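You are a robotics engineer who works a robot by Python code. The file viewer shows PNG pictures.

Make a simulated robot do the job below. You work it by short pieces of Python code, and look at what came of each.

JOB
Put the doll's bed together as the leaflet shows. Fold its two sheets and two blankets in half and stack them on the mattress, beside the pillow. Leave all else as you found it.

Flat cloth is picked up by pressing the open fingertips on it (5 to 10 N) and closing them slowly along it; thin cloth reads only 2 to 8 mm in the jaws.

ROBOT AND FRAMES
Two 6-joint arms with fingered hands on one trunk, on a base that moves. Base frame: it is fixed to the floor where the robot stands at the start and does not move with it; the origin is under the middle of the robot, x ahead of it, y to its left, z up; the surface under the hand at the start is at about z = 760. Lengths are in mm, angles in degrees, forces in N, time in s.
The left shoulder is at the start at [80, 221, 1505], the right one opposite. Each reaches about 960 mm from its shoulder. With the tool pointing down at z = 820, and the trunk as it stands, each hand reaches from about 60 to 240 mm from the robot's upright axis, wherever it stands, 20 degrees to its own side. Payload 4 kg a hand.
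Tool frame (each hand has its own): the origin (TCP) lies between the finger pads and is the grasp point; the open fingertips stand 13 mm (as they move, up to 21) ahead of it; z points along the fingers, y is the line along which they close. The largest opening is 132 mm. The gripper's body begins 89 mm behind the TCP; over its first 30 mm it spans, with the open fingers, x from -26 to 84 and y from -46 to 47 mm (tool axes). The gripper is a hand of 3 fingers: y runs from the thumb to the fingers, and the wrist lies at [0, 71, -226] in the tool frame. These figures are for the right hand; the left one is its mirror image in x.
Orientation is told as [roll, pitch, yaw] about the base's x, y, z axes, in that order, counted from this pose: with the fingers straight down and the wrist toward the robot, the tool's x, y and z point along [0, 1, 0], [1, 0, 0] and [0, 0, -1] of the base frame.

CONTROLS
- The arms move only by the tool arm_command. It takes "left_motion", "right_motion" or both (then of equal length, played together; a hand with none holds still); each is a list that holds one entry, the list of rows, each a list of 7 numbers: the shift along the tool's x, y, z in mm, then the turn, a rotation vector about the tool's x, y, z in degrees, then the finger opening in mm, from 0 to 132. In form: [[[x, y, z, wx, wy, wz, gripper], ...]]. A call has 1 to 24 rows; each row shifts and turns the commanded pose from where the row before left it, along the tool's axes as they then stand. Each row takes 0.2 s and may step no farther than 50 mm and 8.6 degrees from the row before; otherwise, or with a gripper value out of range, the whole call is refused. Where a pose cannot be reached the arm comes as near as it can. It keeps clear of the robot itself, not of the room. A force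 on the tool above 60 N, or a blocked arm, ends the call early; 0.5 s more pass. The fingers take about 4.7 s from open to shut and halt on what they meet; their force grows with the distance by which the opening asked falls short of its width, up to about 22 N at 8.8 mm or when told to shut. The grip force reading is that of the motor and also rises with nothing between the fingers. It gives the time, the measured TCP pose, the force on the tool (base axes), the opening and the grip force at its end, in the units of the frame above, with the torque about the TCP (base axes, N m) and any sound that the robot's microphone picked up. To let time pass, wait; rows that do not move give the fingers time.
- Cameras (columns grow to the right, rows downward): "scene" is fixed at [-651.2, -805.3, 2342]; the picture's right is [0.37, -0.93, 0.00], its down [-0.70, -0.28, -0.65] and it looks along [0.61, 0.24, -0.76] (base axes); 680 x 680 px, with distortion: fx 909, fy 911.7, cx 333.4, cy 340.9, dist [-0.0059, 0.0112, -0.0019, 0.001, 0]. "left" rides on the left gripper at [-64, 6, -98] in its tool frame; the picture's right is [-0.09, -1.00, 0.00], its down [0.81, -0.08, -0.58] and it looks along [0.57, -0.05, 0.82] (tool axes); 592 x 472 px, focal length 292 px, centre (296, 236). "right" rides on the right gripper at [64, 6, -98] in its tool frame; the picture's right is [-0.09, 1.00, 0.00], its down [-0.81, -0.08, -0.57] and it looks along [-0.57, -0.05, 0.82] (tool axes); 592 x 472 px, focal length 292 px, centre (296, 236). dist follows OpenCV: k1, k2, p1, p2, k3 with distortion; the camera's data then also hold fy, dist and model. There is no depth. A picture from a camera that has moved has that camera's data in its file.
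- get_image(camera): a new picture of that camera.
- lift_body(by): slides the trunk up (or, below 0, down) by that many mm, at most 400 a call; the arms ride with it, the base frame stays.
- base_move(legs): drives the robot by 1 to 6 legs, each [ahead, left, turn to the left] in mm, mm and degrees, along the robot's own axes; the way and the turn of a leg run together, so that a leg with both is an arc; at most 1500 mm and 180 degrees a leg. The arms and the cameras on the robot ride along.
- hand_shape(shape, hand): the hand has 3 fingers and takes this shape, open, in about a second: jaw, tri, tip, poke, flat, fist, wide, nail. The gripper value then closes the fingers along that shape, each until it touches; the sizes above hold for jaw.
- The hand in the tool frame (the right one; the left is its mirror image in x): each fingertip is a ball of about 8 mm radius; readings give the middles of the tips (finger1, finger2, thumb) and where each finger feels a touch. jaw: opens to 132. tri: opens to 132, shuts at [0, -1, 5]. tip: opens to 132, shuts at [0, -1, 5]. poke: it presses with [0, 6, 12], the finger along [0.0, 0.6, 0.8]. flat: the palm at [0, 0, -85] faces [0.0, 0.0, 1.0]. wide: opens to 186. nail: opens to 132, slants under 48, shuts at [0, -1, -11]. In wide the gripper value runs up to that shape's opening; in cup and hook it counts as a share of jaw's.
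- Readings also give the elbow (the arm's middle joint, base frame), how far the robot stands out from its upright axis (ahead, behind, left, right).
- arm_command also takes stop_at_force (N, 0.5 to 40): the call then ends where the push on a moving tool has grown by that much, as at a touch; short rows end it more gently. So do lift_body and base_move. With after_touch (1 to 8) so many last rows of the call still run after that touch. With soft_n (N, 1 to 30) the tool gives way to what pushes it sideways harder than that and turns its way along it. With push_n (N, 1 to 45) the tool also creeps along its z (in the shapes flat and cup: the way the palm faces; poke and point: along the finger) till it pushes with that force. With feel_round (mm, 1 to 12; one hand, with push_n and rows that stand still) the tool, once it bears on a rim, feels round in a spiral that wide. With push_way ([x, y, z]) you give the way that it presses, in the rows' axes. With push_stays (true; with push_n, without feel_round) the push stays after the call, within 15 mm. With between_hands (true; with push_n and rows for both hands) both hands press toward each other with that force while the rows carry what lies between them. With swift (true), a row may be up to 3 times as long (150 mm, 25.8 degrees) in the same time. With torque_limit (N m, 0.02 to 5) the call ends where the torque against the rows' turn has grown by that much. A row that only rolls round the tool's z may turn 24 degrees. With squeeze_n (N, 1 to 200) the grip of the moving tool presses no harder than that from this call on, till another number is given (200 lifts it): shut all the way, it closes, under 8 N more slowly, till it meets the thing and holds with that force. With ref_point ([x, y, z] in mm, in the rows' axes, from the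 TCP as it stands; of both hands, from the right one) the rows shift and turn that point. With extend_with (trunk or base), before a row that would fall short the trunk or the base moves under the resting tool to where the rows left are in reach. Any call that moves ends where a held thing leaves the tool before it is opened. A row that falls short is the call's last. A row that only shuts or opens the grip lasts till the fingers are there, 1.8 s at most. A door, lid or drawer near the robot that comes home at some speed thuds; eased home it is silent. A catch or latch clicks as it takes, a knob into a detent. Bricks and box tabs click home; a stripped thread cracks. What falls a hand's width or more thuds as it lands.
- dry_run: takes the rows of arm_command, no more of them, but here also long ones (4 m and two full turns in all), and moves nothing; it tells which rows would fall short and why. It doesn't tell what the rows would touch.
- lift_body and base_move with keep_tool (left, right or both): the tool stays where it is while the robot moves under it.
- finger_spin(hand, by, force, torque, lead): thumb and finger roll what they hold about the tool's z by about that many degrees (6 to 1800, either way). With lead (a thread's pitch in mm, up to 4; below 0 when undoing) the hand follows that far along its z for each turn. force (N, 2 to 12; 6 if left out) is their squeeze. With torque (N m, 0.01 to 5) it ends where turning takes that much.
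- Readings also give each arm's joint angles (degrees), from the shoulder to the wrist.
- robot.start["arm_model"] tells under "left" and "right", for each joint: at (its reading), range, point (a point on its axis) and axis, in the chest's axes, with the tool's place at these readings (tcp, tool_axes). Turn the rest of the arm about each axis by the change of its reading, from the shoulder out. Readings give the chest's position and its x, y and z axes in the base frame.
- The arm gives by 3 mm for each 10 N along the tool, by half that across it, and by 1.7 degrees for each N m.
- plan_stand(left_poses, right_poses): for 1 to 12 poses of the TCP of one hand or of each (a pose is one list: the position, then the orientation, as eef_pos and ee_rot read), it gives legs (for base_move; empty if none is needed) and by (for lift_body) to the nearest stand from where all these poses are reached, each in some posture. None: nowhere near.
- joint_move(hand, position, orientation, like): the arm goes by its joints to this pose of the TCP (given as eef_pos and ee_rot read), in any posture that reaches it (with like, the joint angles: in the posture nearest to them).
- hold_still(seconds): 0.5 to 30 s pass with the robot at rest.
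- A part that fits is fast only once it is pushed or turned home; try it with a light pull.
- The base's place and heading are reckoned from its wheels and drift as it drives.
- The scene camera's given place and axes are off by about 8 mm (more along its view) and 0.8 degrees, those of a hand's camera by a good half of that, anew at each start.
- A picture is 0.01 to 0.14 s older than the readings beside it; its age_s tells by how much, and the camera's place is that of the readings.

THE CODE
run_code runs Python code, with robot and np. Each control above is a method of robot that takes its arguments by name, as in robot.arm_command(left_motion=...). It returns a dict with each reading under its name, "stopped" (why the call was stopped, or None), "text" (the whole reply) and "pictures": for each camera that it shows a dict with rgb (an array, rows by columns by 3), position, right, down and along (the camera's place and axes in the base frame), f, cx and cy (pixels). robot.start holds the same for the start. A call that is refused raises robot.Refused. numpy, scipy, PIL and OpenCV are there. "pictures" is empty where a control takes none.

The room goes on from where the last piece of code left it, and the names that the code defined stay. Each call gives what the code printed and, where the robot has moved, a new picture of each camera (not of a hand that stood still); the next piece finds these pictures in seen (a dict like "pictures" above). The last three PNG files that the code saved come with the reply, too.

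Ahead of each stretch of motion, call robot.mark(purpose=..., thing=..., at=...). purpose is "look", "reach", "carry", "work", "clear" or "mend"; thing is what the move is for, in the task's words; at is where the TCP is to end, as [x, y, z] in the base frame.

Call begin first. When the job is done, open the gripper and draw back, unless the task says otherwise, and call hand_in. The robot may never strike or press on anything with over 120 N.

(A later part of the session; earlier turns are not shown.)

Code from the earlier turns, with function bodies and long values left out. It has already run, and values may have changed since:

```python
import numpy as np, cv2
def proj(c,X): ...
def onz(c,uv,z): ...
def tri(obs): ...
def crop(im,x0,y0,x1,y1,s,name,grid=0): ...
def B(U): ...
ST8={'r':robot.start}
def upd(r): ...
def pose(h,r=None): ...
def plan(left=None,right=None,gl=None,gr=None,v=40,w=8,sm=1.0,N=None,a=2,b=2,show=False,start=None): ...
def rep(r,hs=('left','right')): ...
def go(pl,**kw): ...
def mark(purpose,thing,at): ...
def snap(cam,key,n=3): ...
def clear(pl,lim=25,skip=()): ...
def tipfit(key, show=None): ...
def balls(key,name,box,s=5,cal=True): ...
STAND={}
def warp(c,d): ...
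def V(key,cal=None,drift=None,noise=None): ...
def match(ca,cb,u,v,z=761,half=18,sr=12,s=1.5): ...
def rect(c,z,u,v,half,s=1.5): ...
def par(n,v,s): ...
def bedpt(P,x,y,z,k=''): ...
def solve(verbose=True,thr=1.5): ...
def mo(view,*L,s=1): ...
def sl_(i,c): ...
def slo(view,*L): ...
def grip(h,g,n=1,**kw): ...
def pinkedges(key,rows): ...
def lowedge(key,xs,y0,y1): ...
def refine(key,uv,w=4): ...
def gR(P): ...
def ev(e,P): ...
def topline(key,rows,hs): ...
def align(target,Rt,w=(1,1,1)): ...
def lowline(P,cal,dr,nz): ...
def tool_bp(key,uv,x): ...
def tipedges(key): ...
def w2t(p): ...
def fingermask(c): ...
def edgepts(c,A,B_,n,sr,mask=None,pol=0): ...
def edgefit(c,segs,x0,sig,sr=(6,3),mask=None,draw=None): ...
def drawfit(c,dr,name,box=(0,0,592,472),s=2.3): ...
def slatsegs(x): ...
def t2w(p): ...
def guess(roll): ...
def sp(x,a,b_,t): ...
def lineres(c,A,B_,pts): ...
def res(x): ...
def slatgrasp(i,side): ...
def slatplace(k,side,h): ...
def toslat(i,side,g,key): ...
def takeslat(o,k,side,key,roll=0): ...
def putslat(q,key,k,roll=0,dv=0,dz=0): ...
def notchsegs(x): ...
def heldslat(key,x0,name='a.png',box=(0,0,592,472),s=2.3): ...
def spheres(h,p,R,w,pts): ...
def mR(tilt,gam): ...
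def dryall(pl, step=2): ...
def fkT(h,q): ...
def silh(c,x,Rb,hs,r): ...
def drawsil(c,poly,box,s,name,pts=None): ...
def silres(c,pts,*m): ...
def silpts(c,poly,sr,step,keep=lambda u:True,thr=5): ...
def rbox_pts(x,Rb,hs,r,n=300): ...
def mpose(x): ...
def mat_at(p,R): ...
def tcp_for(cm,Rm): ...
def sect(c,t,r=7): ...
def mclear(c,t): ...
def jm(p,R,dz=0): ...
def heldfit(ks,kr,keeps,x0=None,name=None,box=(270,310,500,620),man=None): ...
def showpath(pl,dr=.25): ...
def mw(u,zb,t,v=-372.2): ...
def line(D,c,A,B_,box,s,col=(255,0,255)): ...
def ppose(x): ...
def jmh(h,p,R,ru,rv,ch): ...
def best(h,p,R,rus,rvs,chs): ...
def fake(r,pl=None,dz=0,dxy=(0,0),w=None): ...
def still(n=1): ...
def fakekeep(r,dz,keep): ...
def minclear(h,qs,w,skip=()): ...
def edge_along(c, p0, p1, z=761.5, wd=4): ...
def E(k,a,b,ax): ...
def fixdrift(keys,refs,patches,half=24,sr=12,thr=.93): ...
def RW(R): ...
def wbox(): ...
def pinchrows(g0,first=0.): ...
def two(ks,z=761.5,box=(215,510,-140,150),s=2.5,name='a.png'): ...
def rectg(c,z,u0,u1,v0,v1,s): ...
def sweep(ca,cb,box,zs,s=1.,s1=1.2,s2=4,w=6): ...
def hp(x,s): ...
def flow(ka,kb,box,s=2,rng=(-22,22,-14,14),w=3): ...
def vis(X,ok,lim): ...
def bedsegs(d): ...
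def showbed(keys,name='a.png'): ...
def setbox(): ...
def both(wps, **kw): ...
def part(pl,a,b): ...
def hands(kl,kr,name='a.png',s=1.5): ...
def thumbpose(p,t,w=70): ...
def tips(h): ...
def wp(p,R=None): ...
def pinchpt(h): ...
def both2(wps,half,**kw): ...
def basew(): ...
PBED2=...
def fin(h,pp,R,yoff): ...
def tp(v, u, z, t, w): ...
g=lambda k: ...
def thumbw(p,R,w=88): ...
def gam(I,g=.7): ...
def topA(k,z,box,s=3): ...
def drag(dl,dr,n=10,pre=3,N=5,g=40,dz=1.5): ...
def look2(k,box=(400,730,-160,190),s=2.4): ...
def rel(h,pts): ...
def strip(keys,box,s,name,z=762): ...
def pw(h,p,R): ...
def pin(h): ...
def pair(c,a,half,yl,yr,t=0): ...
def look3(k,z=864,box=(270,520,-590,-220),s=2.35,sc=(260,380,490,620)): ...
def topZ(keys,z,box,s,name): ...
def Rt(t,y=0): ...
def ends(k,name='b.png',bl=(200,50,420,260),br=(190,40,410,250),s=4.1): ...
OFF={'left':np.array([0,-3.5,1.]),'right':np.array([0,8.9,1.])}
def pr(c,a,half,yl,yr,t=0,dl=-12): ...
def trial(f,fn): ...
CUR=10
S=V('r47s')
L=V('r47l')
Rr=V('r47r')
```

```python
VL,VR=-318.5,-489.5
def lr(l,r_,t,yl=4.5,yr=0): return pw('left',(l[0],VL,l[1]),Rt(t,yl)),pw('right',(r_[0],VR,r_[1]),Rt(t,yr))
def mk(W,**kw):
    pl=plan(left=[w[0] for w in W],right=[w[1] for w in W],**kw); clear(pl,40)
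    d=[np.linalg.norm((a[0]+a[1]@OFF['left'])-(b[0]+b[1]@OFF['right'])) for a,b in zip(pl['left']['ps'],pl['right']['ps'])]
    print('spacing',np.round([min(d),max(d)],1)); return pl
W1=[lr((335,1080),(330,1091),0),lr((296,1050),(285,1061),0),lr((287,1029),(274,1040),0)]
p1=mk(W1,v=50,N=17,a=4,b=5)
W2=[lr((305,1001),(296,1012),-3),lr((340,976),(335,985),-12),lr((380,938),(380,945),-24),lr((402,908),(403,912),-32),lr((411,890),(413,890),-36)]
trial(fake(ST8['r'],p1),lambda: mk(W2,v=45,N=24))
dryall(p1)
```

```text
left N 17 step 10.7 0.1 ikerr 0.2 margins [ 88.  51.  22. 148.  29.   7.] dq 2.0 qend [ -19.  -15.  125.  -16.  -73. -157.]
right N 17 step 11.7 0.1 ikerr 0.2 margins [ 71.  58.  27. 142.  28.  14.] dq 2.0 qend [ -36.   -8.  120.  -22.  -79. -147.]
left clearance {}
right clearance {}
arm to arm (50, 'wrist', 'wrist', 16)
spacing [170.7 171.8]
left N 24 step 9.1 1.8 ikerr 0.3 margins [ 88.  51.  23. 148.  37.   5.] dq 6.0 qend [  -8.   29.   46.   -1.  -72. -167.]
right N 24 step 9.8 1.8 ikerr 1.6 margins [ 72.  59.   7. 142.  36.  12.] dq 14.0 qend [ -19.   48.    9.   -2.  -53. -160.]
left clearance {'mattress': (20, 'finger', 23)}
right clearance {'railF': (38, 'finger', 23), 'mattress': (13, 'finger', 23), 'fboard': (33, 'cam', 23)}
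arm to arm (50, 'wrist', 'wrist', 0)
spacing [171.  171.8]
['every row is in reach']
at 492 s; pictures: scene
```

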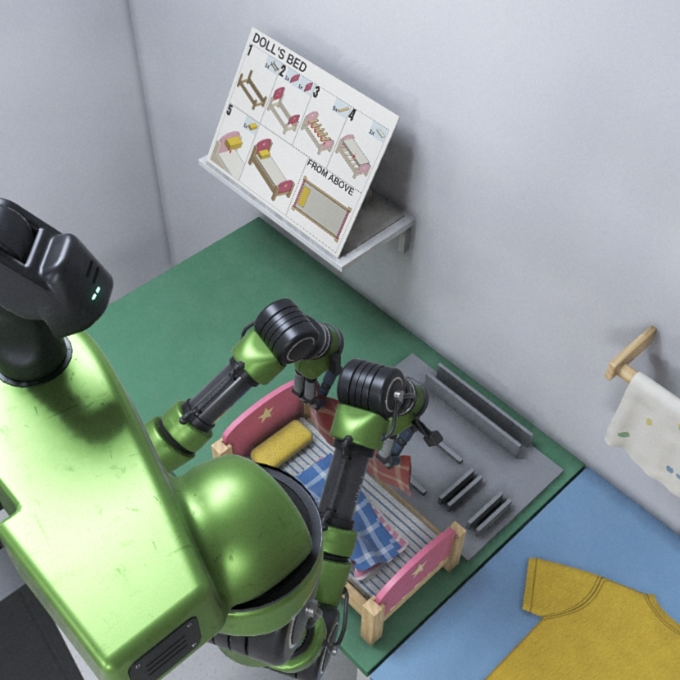

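```python
W1=[lr((338,1060),(333,1071),0),lr((300,1048),(290,1059),0),lr((287,1029),(274,1040),0)]
def fn():
    p=mk(W1,v=50,N=15,a=4,b=5); trial(fake(ST8['r'],p),lambda: mk(W2,v=45,N=24)); return p
p1=trial(fake(ST8['r'],None,dz=-50),fn)
assert min(min(t[0][2] for t in p1[h]['tr']) for h in p1)>0
mark('carry','red blanket',(412,-404,890))
r=upd(robot.lift_body(by=-50)); rep(r)
p1=mk(W1,v=50,N=15,a=4,b=5)
if dryall(p1):
    r=go(p1); print(pin('left'),pin('right'))
look3('r48',z=900,box=(240,490,-590,-220))
```

```text
left N 15 step 10.5 0.2 ikerr 0.2 margins [ 88.  54.  16. 149.  28.   7.] dq 2.0 qend [ -19.  -12.  131.  -15.  -82. -159.]
right N 15 step 11.9 0.2 ikerr 0.2 margins [ 71.  61.  21. 142.  25.  14.] dq 2.0 qend [ -36.   -5.  126.  -22.  -87. -150.]
left clearance {}
right clearance {}
arm to arm (50, 'wrist', 'wrist', 14)
spacing [170.7 171.8]
left N 24 step 9.1 1.8 ikerr 0.3 margins [ 88.  54.  16. 149.  29.   5.] dq 5.0 qend [  -8.   26.   60.   -1.  -82. -167.]
right N 24 step 9.8 1.8 ikerr 0.3 margins [ 72.  61.  22. 142.  28.  11.] dq 7.0 qend [ -19.   35.   44.   -1.  -75. -161.]
left clearance {'mattress': (20, 'finger', 23)}
right clearance {'railF': (38, 'finger', 23), 'mattress': (13, 'finger', 23), 'fboard': (33, 'cam', 23)}
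arm to arm (50, 'wrist', 'wrist', 0)
spacing [171.  171.8]
left T [ 377.6 -311.2 1066.3] rpy [   0.3    0.  -174.6] F [ 0.6 -0.1 -0.7] M [12. 71. 20.] w 0.0 gf 22.1 q [-13.0, 3.8, 0.0, 121.3, -11.7, -86.5, -164.7]
right T [ 391.3 -480.9 1077. ] rpy [   0.     0.6 -179.2] F [-0.7  0.  -0.8] M [  17. -135.   10.] w 0.0 gf 21.5 q [-27.9, 11.6, 0.0, 113.1, -17.2, -87.4, -158.1]
t 493.5 stopped: None chest z 1499.0 {}
left N 15 step 10.5 0.2 ikerr 0.2 margins [ 88.  54.  16. 149.  28.   7.] dq 2.0 qend [ -19.  -12.  131.  -15.  -81. -159.]
right N 15 step 11.9 0.2 ikerr 0.2 margins [ 71.  61.  21. 142.  25.  14.] dq 2.0 qend [ -36.   -5.  126.  -22.  -87. -150.]
left clearance {}
right clearance {}
arm to arm (50, 'wrist', 'wrist', 14)
spacing [170.4 171.8]
['every row is in reach']
left T [ 278.2 -317.  1028.8] rpy [   0.2    0.  -175.2] F [ 1.3 -0.7 -0.8] M [129. 201.  40.] w 0.0 gf 22.0 q [-18.8, -12.9, 0.0, 131.4, -15.1, -81.2, -158.8]
right T [ 276.4 -488.4 1040.4] rpy [   0.1   -0.2 -179.7] F [-0.1  0.  -0.4] M [  3. -31.   0.] w 0.0 gf 21.5 q [-36.2, -5.0, 0.0, 126.1, -22.1, -87.2, -150.0]
t 497.1 stopped: None chest z 1499.2 {"left joints allow a turn about the tool's z of": [10.0, -60.0], "right joints allow a turn about the tool's z of": [50.0, -20.0]}
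[ 286.3 -318.3 1027.8] [ 273.6 -489.9 1039.4]
at 497 s; pictures: scene, right, left, a.png, b.png, c.png
```

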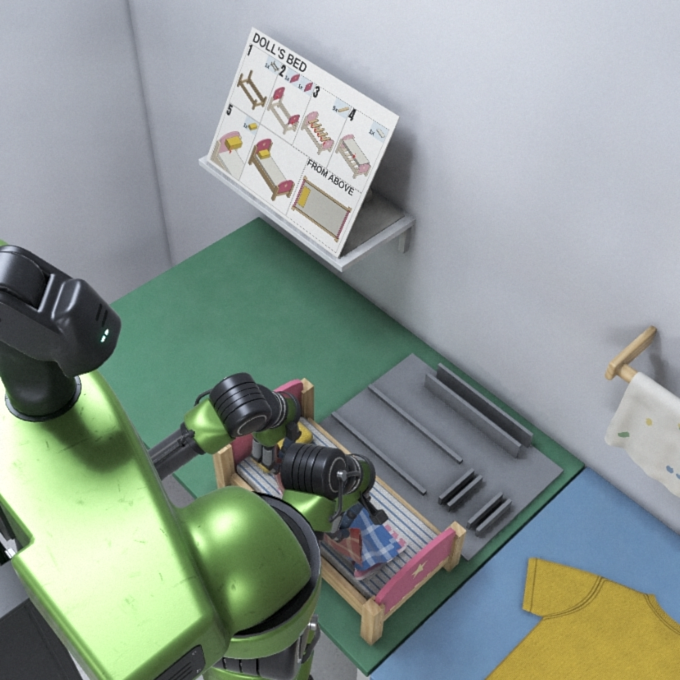

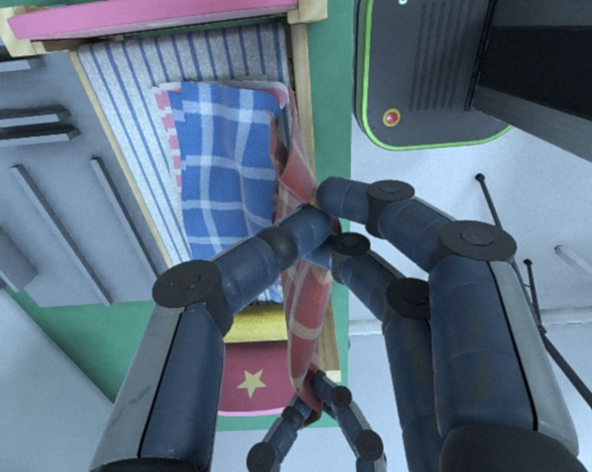

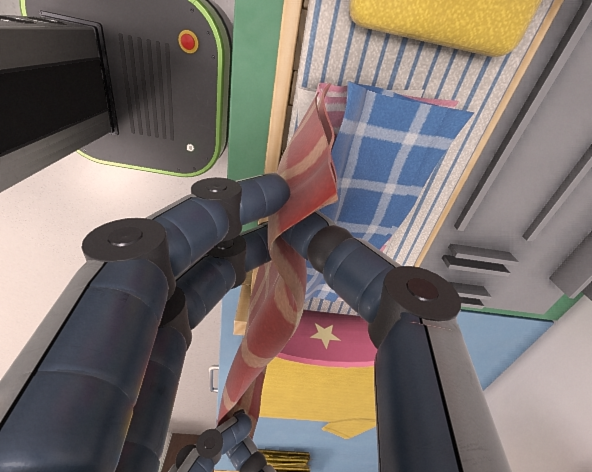

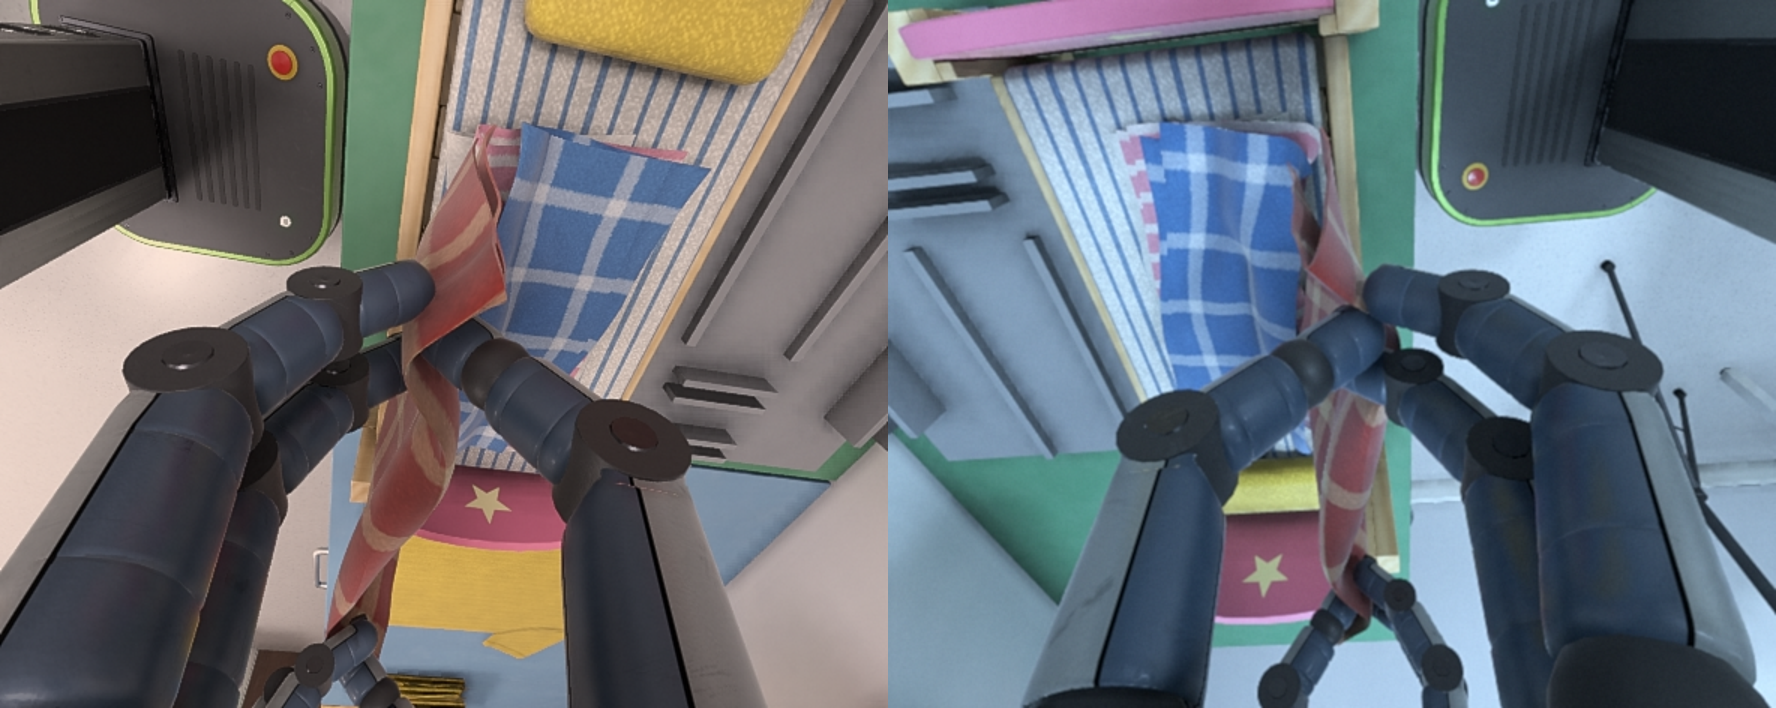

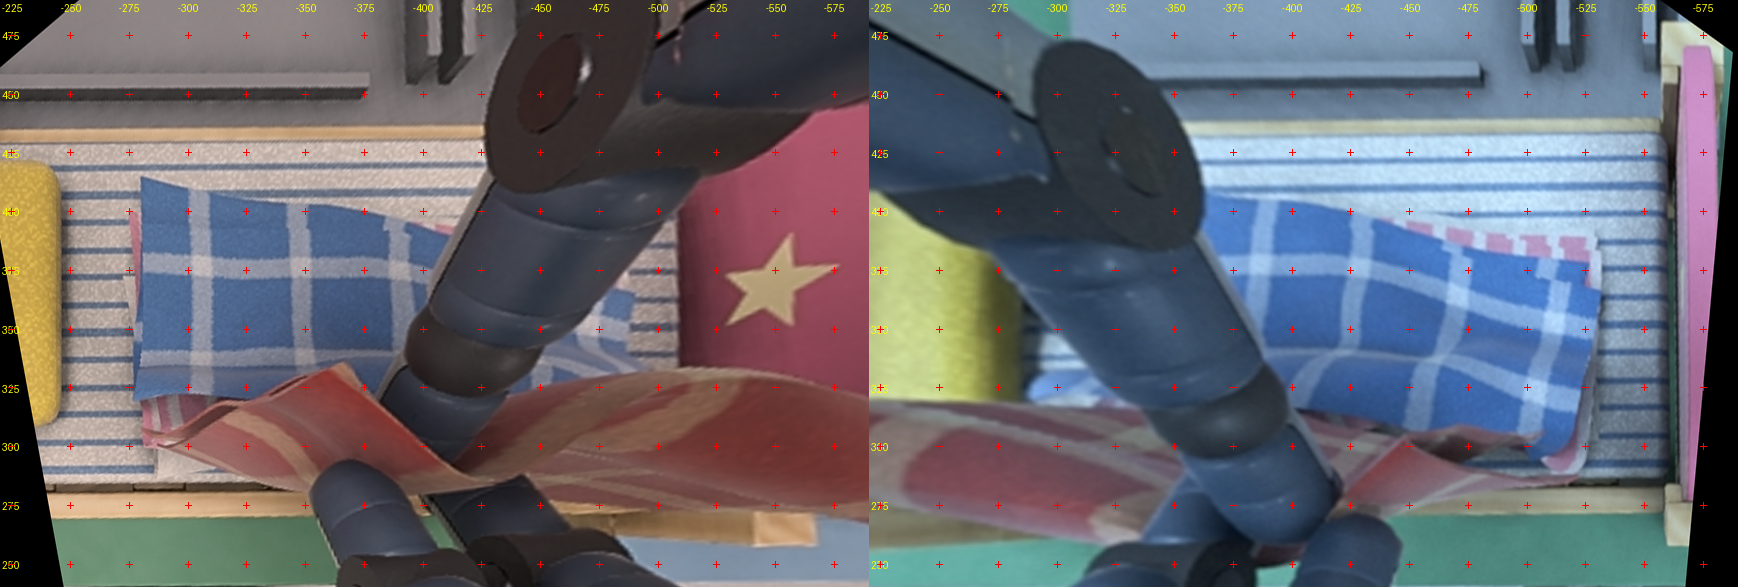

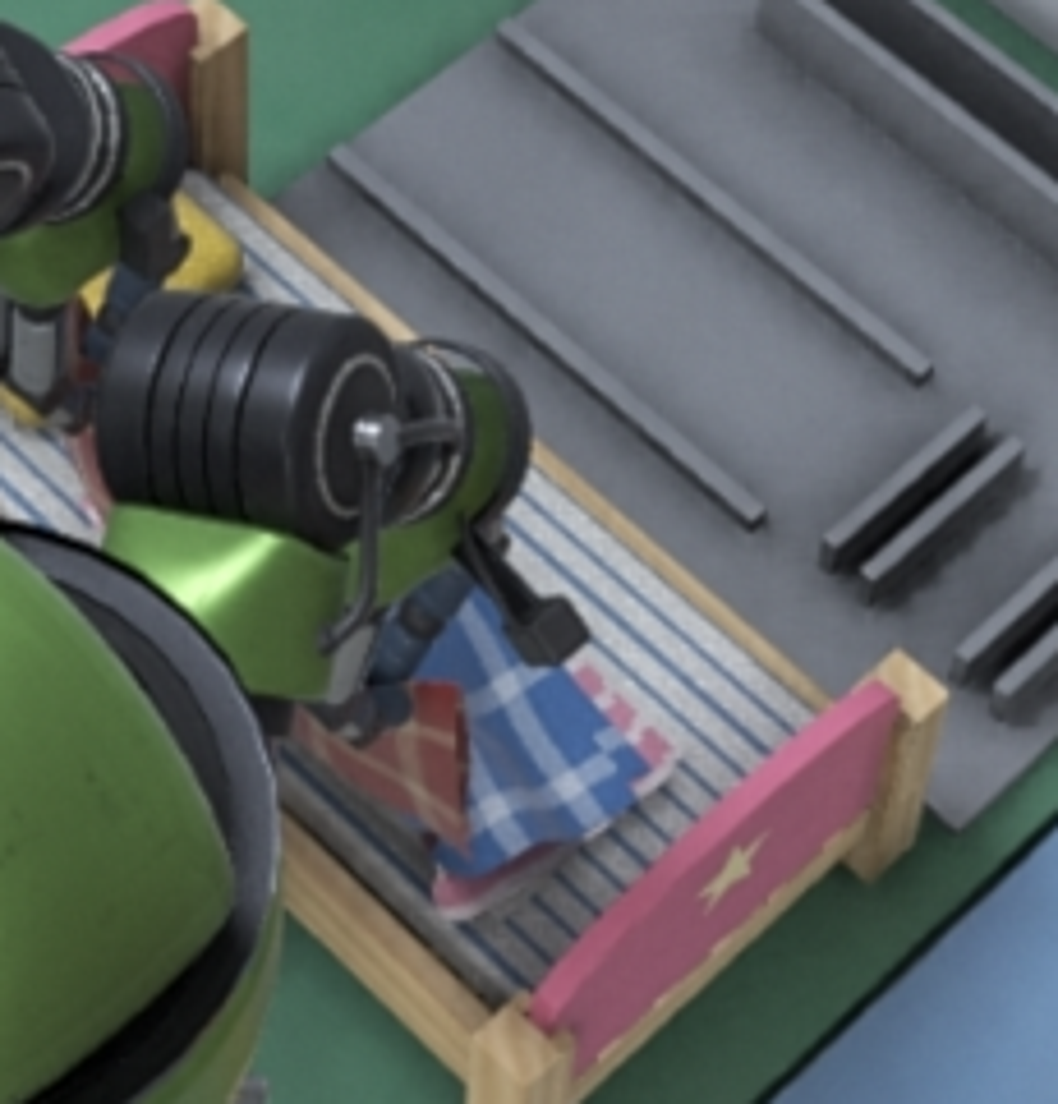

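```python
W2=[lr((290,1008),(277,1030),0),lr((313,996),(304,1021),-4),lr((346,975),(345,998),-13),lr((378,942),(384,957),-24)]
p2=mk(W2,v=40,N=20,a=3,b=4)
if dryall(p2):
    r=go(p2); print(pin('left'),pin('right'))
look3('r49',z=895,box=(250,500,-590,-220))
```

```text
left N 20 step 7.8 1.8 ikerr 0.3 margins [ 88.  54.  16. 149.  28.   6.] dq 3.0 qend [ -10.   12.   91.   -4.  -87. -166.]
right N 20 step 8.7 1.7 ikerr 0.3 margins [ 71.  62.  22. 142.  27.  13.] dq 3.0 qend [ -22.   19.   82.   -6.  -87. -159.]
left clearance {}
right clearance {}
arm to arm (51, 'wrist', 'wrist', 1)
spacing [171.8 172.4]
['every row is in reach']
left T [ 370.8 -317.6  943.9] rpy [  -0.4  -24.  -175.5] F [-0.3 -1.7  1.1] M [ 246. -108.  -40.] w 0.0 gf 22.0 q [-10.4, 11.5, 0.0, 91.7, -4.4, -87.6, -165.6]
right T [ 386.5 -489.   954.8] rpy [  0.  -23.5 179.7] F [-0.7 -1.9 -0.8] M [310. -79. -80.] w 0.0 gf 22.7 q [-22.2, 18.5, 0.0, 83.8, -6.2, -86.9, -158.1]
t 501.7 stopped: None chest z 1499.2 {"left joints allow a turn about the tool's z of": [0.0, -70.0], "right joints allow a turn about the tool's z of": [70.0, -10.0]}
[ 378.3 -319.   942.2] [ 384.  -490.5  957.4]
at 502 s; pictures: scene, right, left, a.png, b.png, c.png
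```

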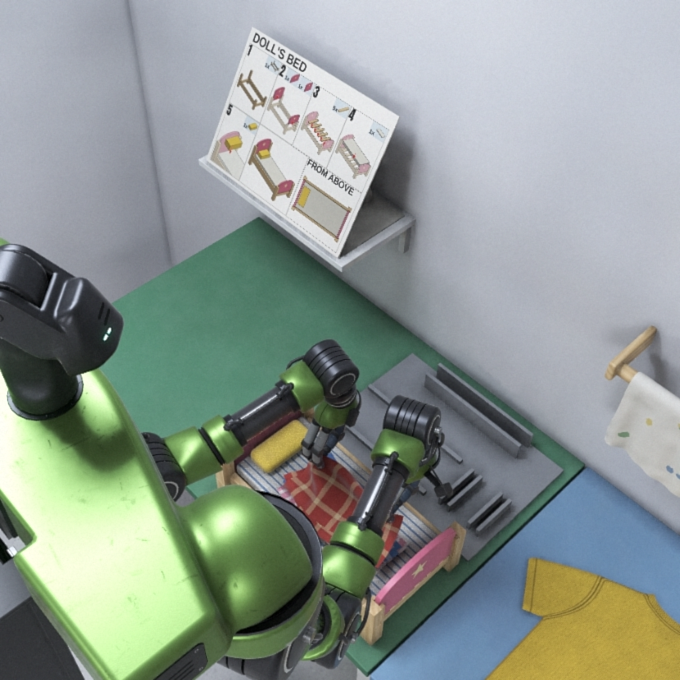

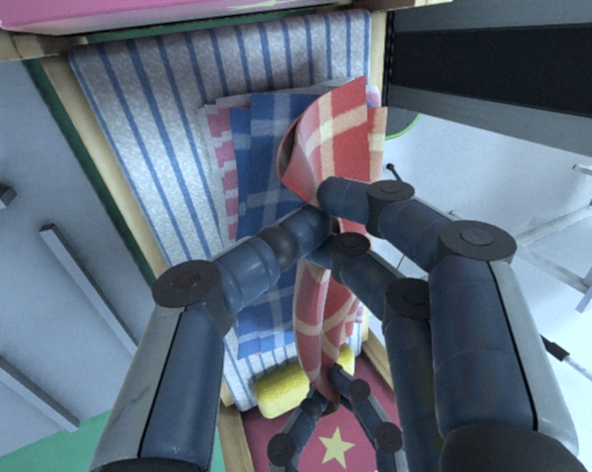

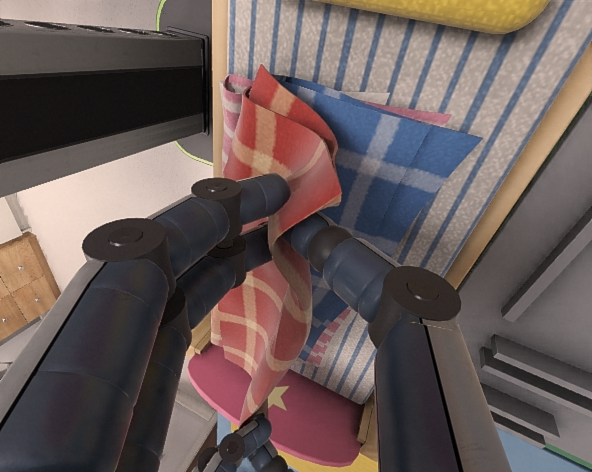

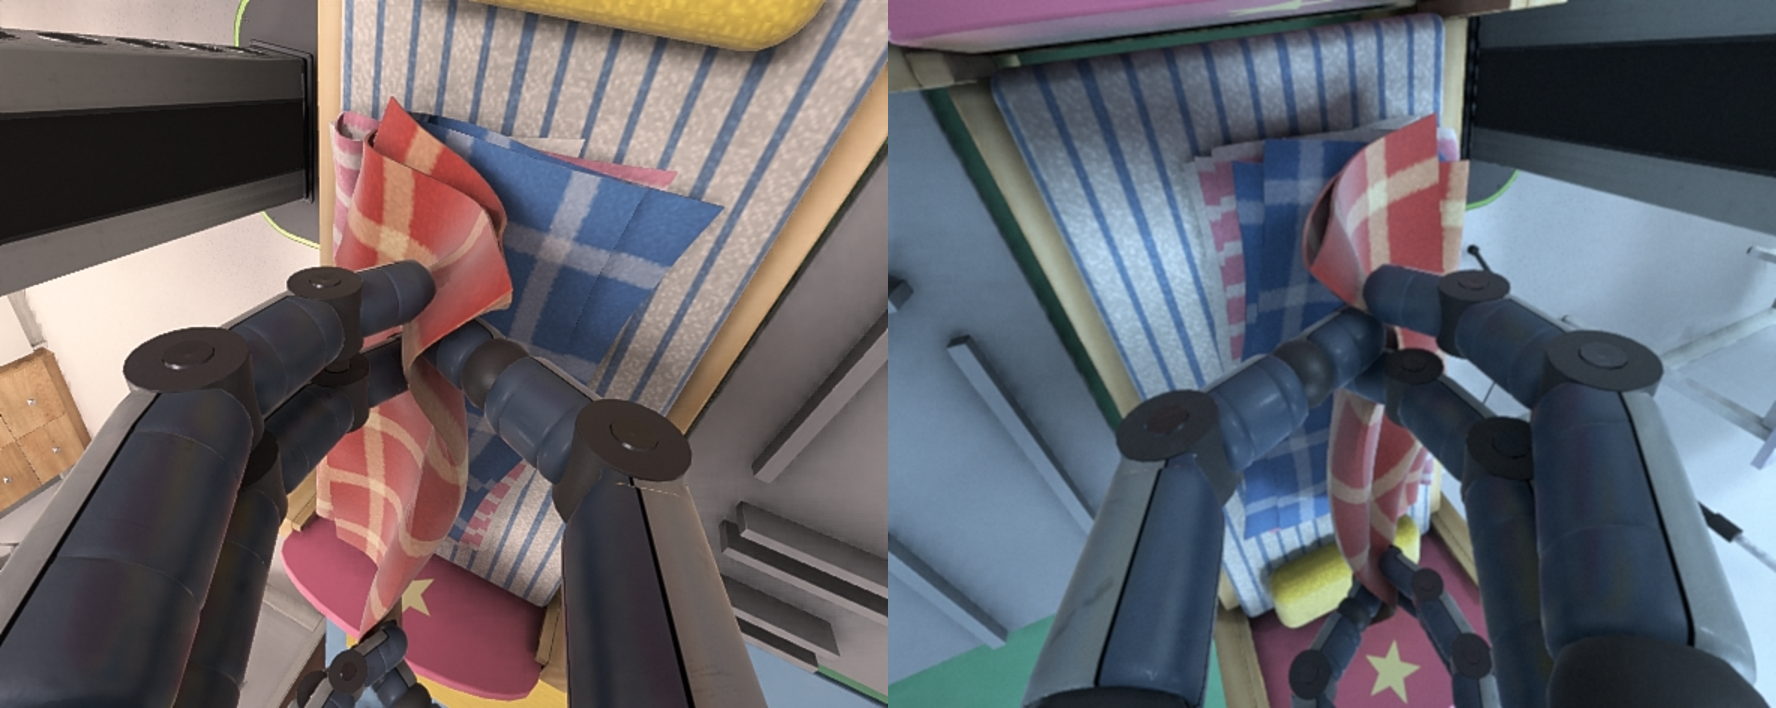

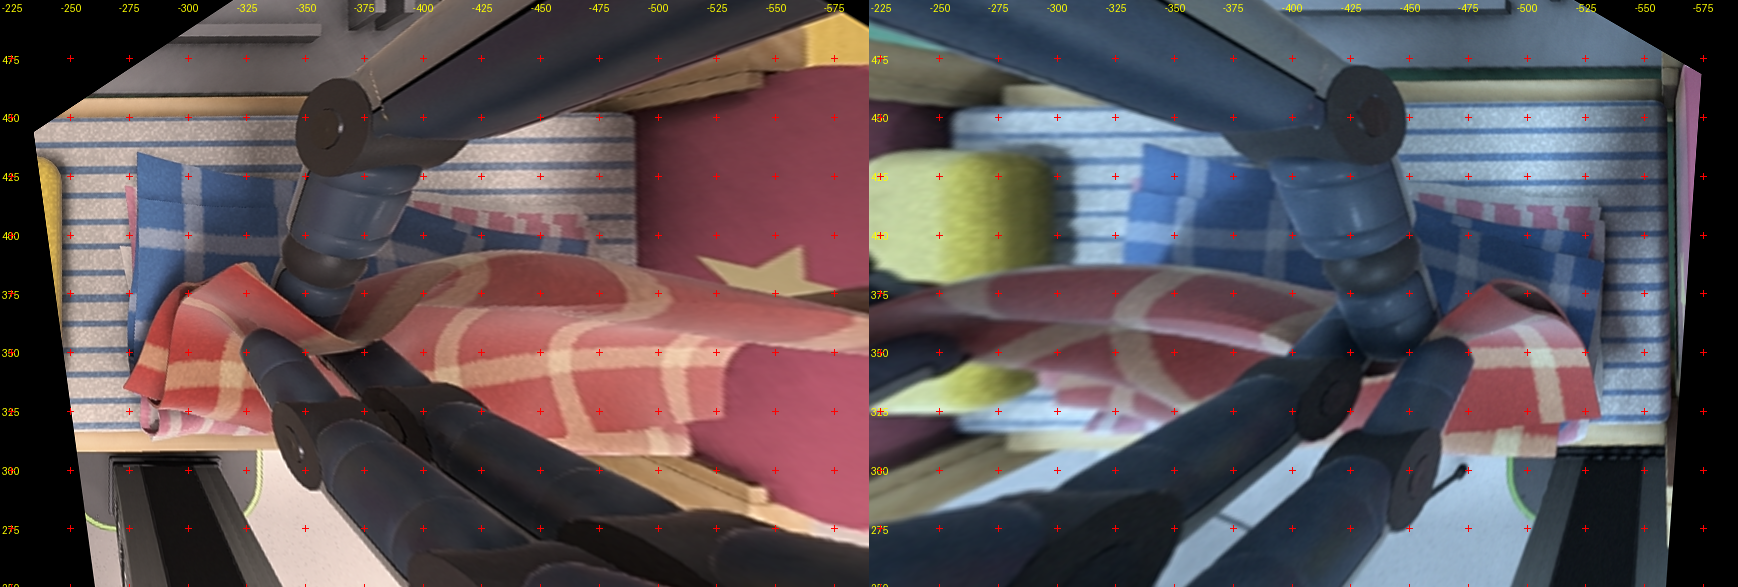

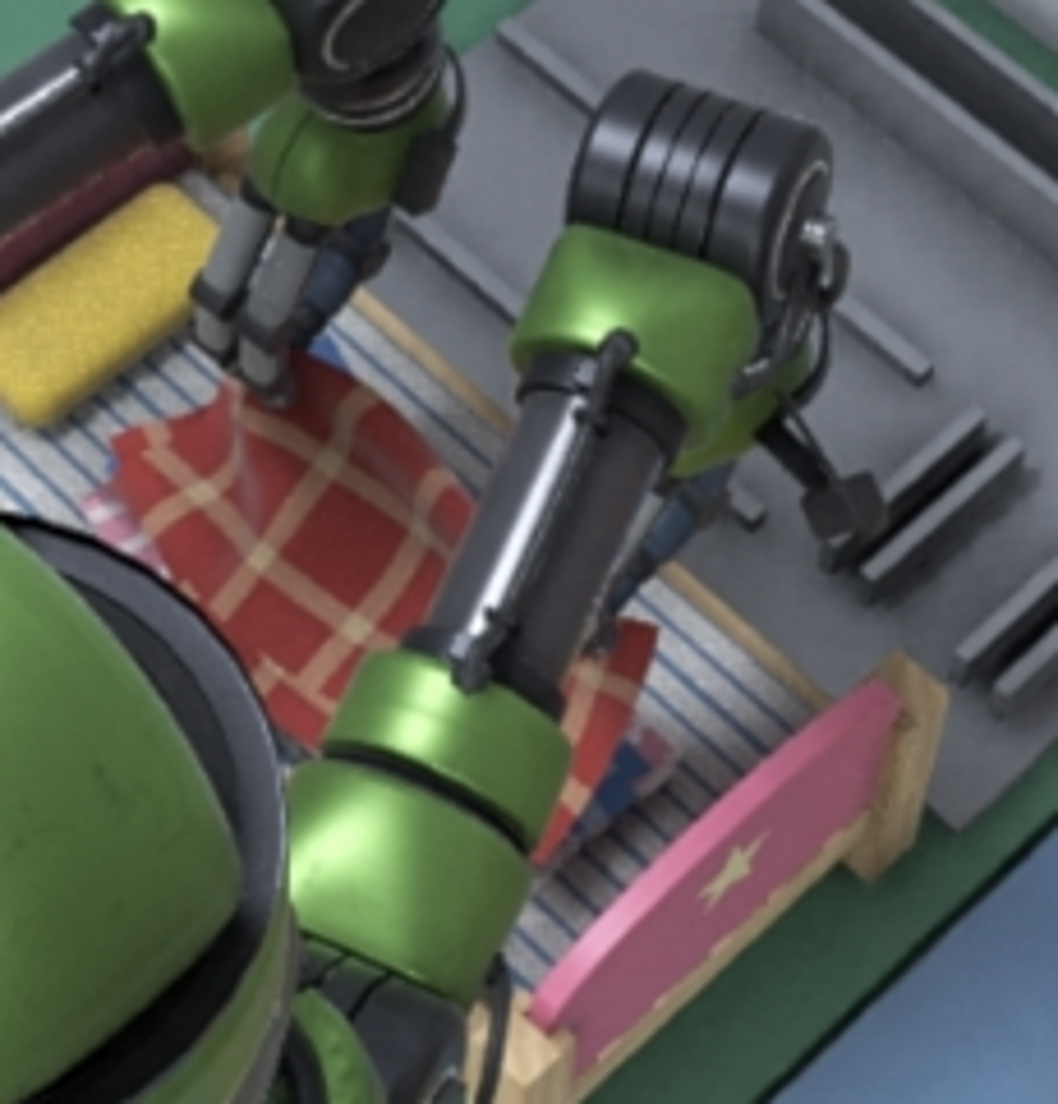

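```python
W3=[lr((399,913),(407,922),-32),lr((412,887),(419,889),-37)]
p3=mk(W3,v=40,N=12,a=2,b=4)
if dryall(p3):
    r=go(p3,stop_at_force=8); print(pin('left'),pin('right')); print(tips('left'),tips('right'))
look3('r50',z=885,box=(250,500,-590,-220))
```

```text
left N 12 step 7.5 1.5 ikerr 0.3 margins [ 97.  78.  56. 160.  28.   5.] dq 4.0 qend [  -8.   27.   58.   -1.  -82. -167.]
right N 12 step 8.7 1.7 ikerr 0.2 margins [ 85.  85.  36. 158.  29.  11.] dq 5.0 qend [ -19.   38.   38.   -1.  -73. -161.]
left clearance {'mattress': (16, 'finger', 11)}
right clearance {'railF': (35, 'finger', 11), 'mattress': (12, 'finger', 11), 'fboard': (33, 'cam', 11)}
arm to arm (57, 'wrist', 'wrist', 0)
spacing [171.2 172.2]
['every row is in reach']
left T [ 405.4 -316.6  888.8] rpy [   0.   -36.6 -175.7] F [-1.6 -1.9  0.6] M [ 258. -278. -100.] w 0.0 gf 22.3 q [-8.1, 25.8, 0.0, 59.8, -0.8, -82.1, -167.4]
right T [ 420.9 -487.6  883.8] rpy [  -0.   -37.1 -180. ] F [-0.9 -3.5  0.1] M [ 509. -154. -250.] w 0.0 gf 22.0 q [-19.1, 37.0, 0.0, 39.9, -1.0, -74.0, -161.0]
t 505.7 stopped: None chest z 1499.2 {"left joints allow a turn about the tool's z of": [0.0, -60.0], "right joints allow a turn about the tool's z of": [30.0, -10.0]}
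[ 412.5 -318.1  886.9] [ 419.3 -489.2  888.4]
[[ 403.6 -306.9  887. ]
 [ 406.3 -330.3  886. ]
 [ 414.4 -318.6  880.2]] [[ 414.2 -501.1  889.7]
 [ 423.3 -477.1  880.1]
 [ 424.3 -489.6  885.9]]
at 506 s; pictures: scene, right, left, a.png, b.png, c.png
```

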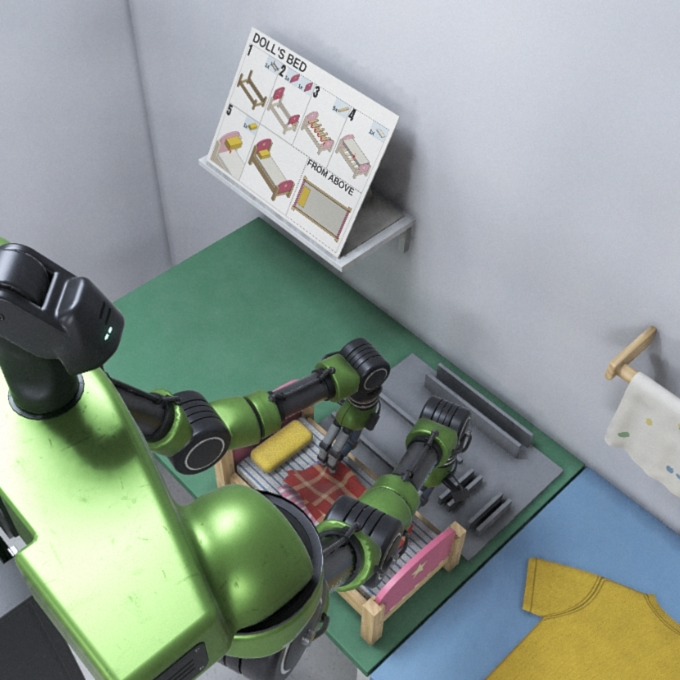

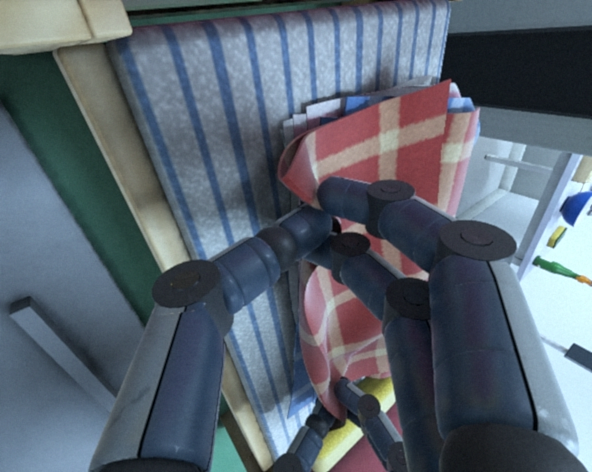

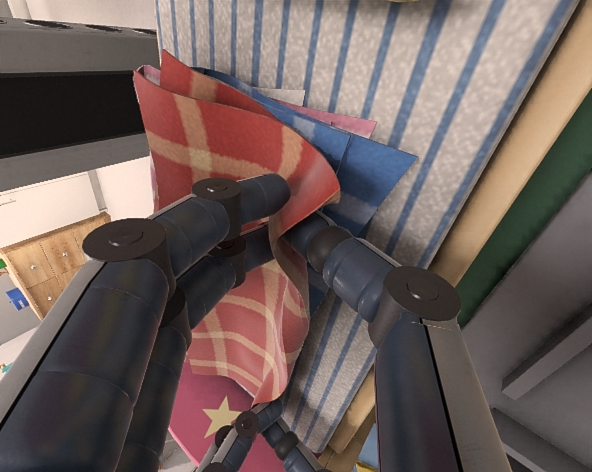

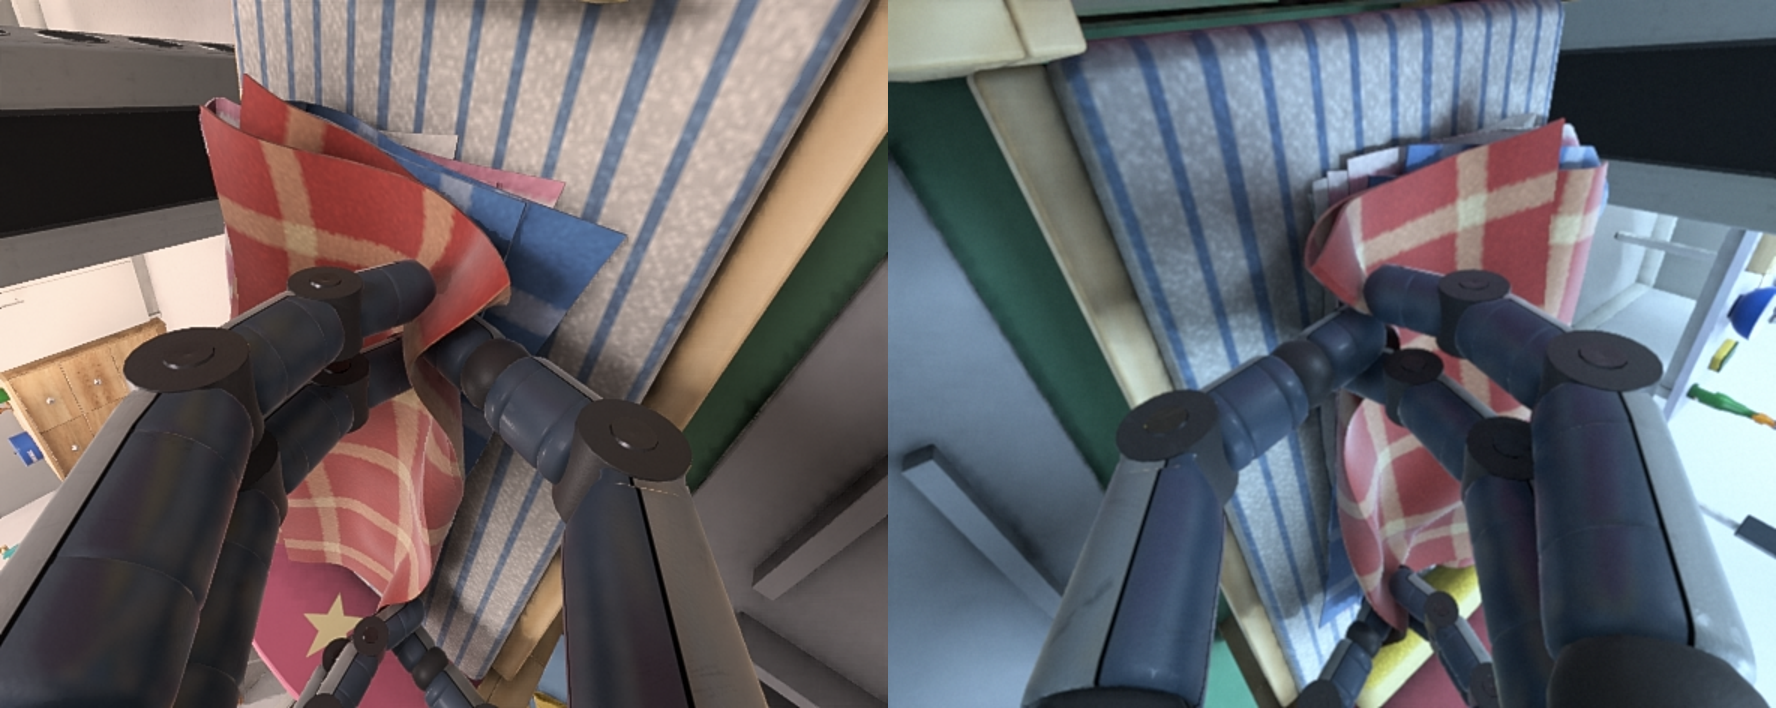

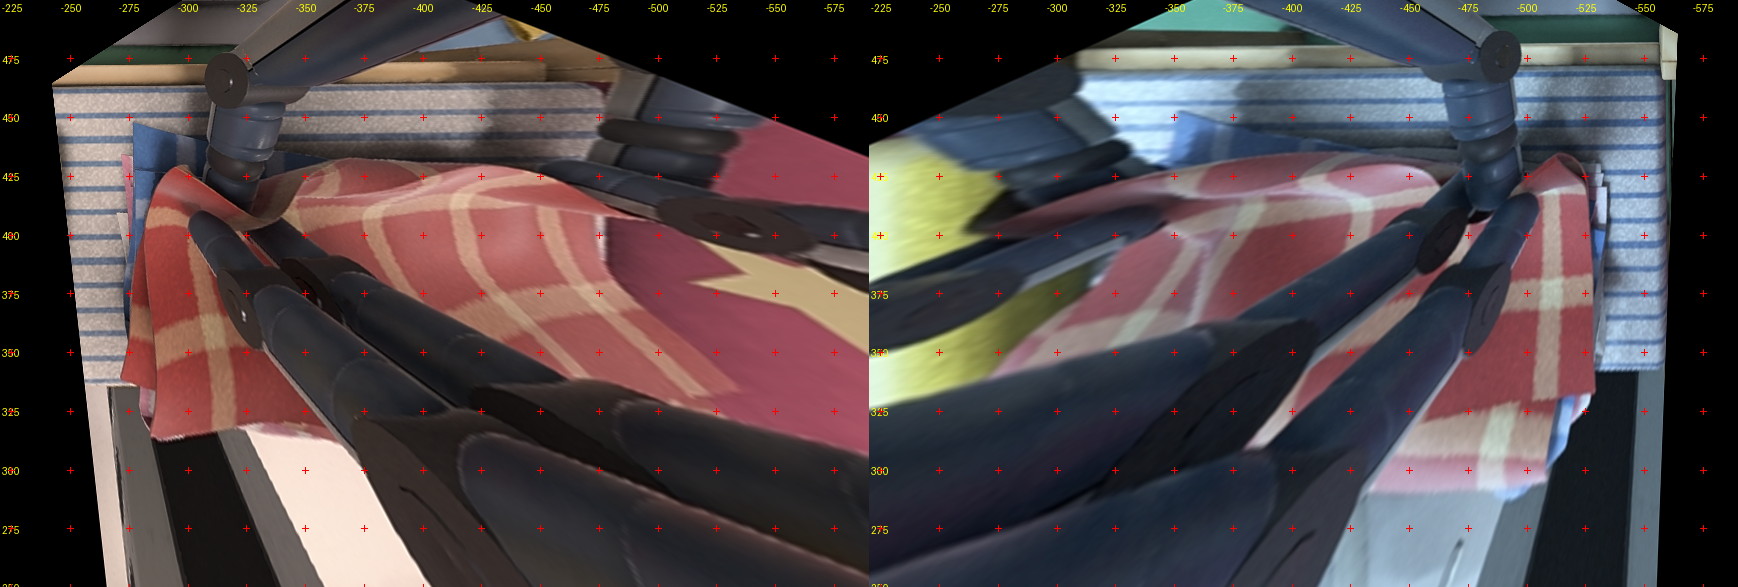

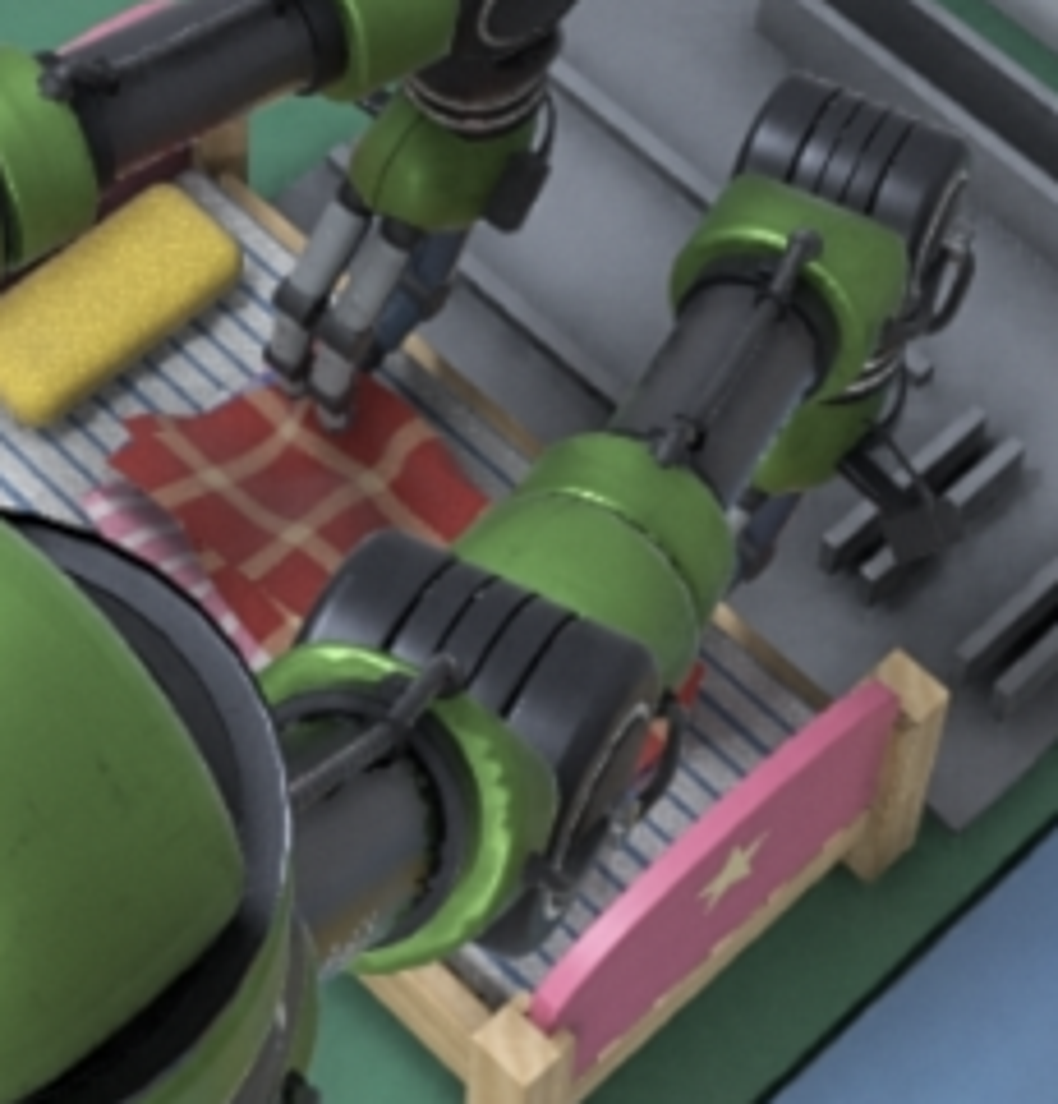

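```python
def tc(l,r_,t,yl=4.5,yr=0,vl=-318.5,vr=-489): return wp((l[0],vl,l[1]),Rt(t,yl)),wp((r_[0],vr,r_[1]),Rt(t,yr))
print(t2w(pose('left')[0]),t2w(pose('right')[0]))
W4=[tc((416,892),(428,892),-37),tc((432,893),(438,895),-35),tc((452,897),(450,901),-30)]
p4=plan(left=[w[0] for w in W4],right=[w[1] for w in W4],gl=14,gr=14,v=30,N=12,a=5,b=3); clear(p4,30)
for h in p4: print([t2w(p[0])[[0,2]].round(0).tolist() for p in p4[h]['ps']])
print(dryall(p4))
```

```text
[ 411.6 -318.2  888.8] [ 427.  -489.2  883.8]
left N 12 step 5.2 1.2 ikerr 0.1 margins [ 99.  93.  54. 162.  33.   5.] dq 1.0 qend [  -8.   29.   57.   -2.  -76. -167.]
right N 12 step 3.8 1.2 ikerr 0.1 margins [ 88.  86.  36. 161.  41.  11.] dq 2.0 qend [ -19.   35.   48.   -3.  -73. -160.]
left clearance {'mattress': (12, 'finger', 0)}
right clearance {'mattress': (8, 'finger', 0)}
arm to arm (59, 'wrist', 'wrist', 11)
[[412.0, 889.0], [414.0, 889.0], [416.0, 890.0], [419.0, 891.0], [424.0, 892.0], [429.0, 893.0], [434.0, 894.0], [439.0, 895.0], [444.0, 895.0], [449.0, 896.0], [451.0, 897.0], [452.0, 897.0]]
[[427.0, 884.0], [428.0, 885.0], [429.0, 887.0], [430.0, 889.0], [432.0, 892.0], [436.0, 894.0], [439.0, 896.0], [442.0, 897.0], [445.0, 899.0], [448.0, 900.0], [449.0, 901.0], [450.0, 901.0]]
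['every row is in reach']
True
at 506 s; pictures: scene
```

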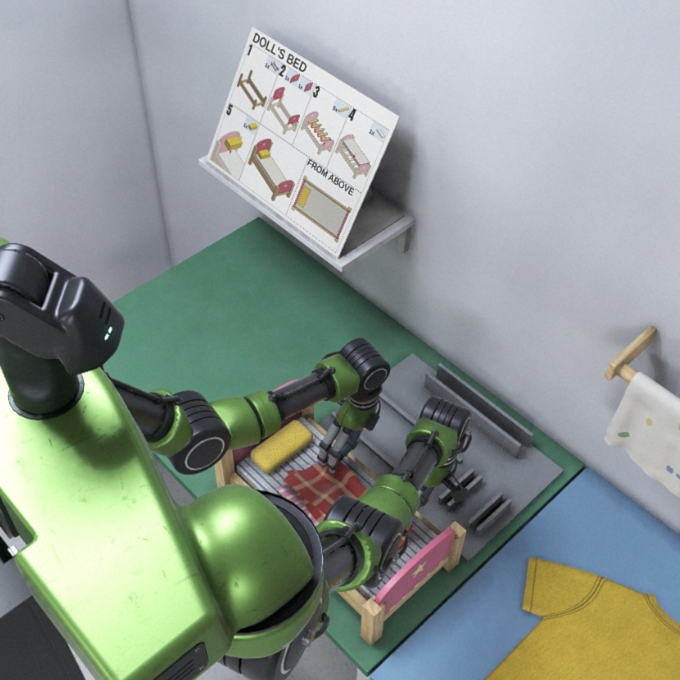

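```python
mark('clear','red blanket',(451,-404,899))
r=go(p4); print(tips('left'),tips('right'))
look3('r51',z=878,box=(250,500,-590,-220))
```

```text
left T [ 446.  -316.6  896.2] rpy [   0.2  -30.4 -175.4] F [-0.3 -1.7  0.5] M [ 251. -117.  -70.] w 16.1 gf 0.0 q [-7.9, 28.5, 0.0, 57.9, -2.1, -76.9, -166.8]
right T [ 444.1 -487.3  901.5] rpy [  -0.1  -30.2 -179.9] F [-0.7 -2.5 -0.6] M [ 395.  -73. -150.] w 14.3 gf 0.1 q [-19.2, 33.9, 0.0, 49.9, -3.3, -74.3, -160.4]
t 509.2 stopped: None chest z 1499.2 {"left joints allow a turn about the tool's z of": [0.0, -60.0], "right joints allow a turn about the tool's z of": [40.0, -10.0]}
[[ 436.1 -307.8  899.4]
 [ 438.2 -331.4  899.7]
 [ 464.5 -317.1  884.4]] [[ 434.7 -500.6  904.3]
 [ 435.5 -477.   904.3]
 [ 461.4 -489.3  890.3]]
at 509 s; pictures: scene, right, left, a.png, b.png, c.png
```

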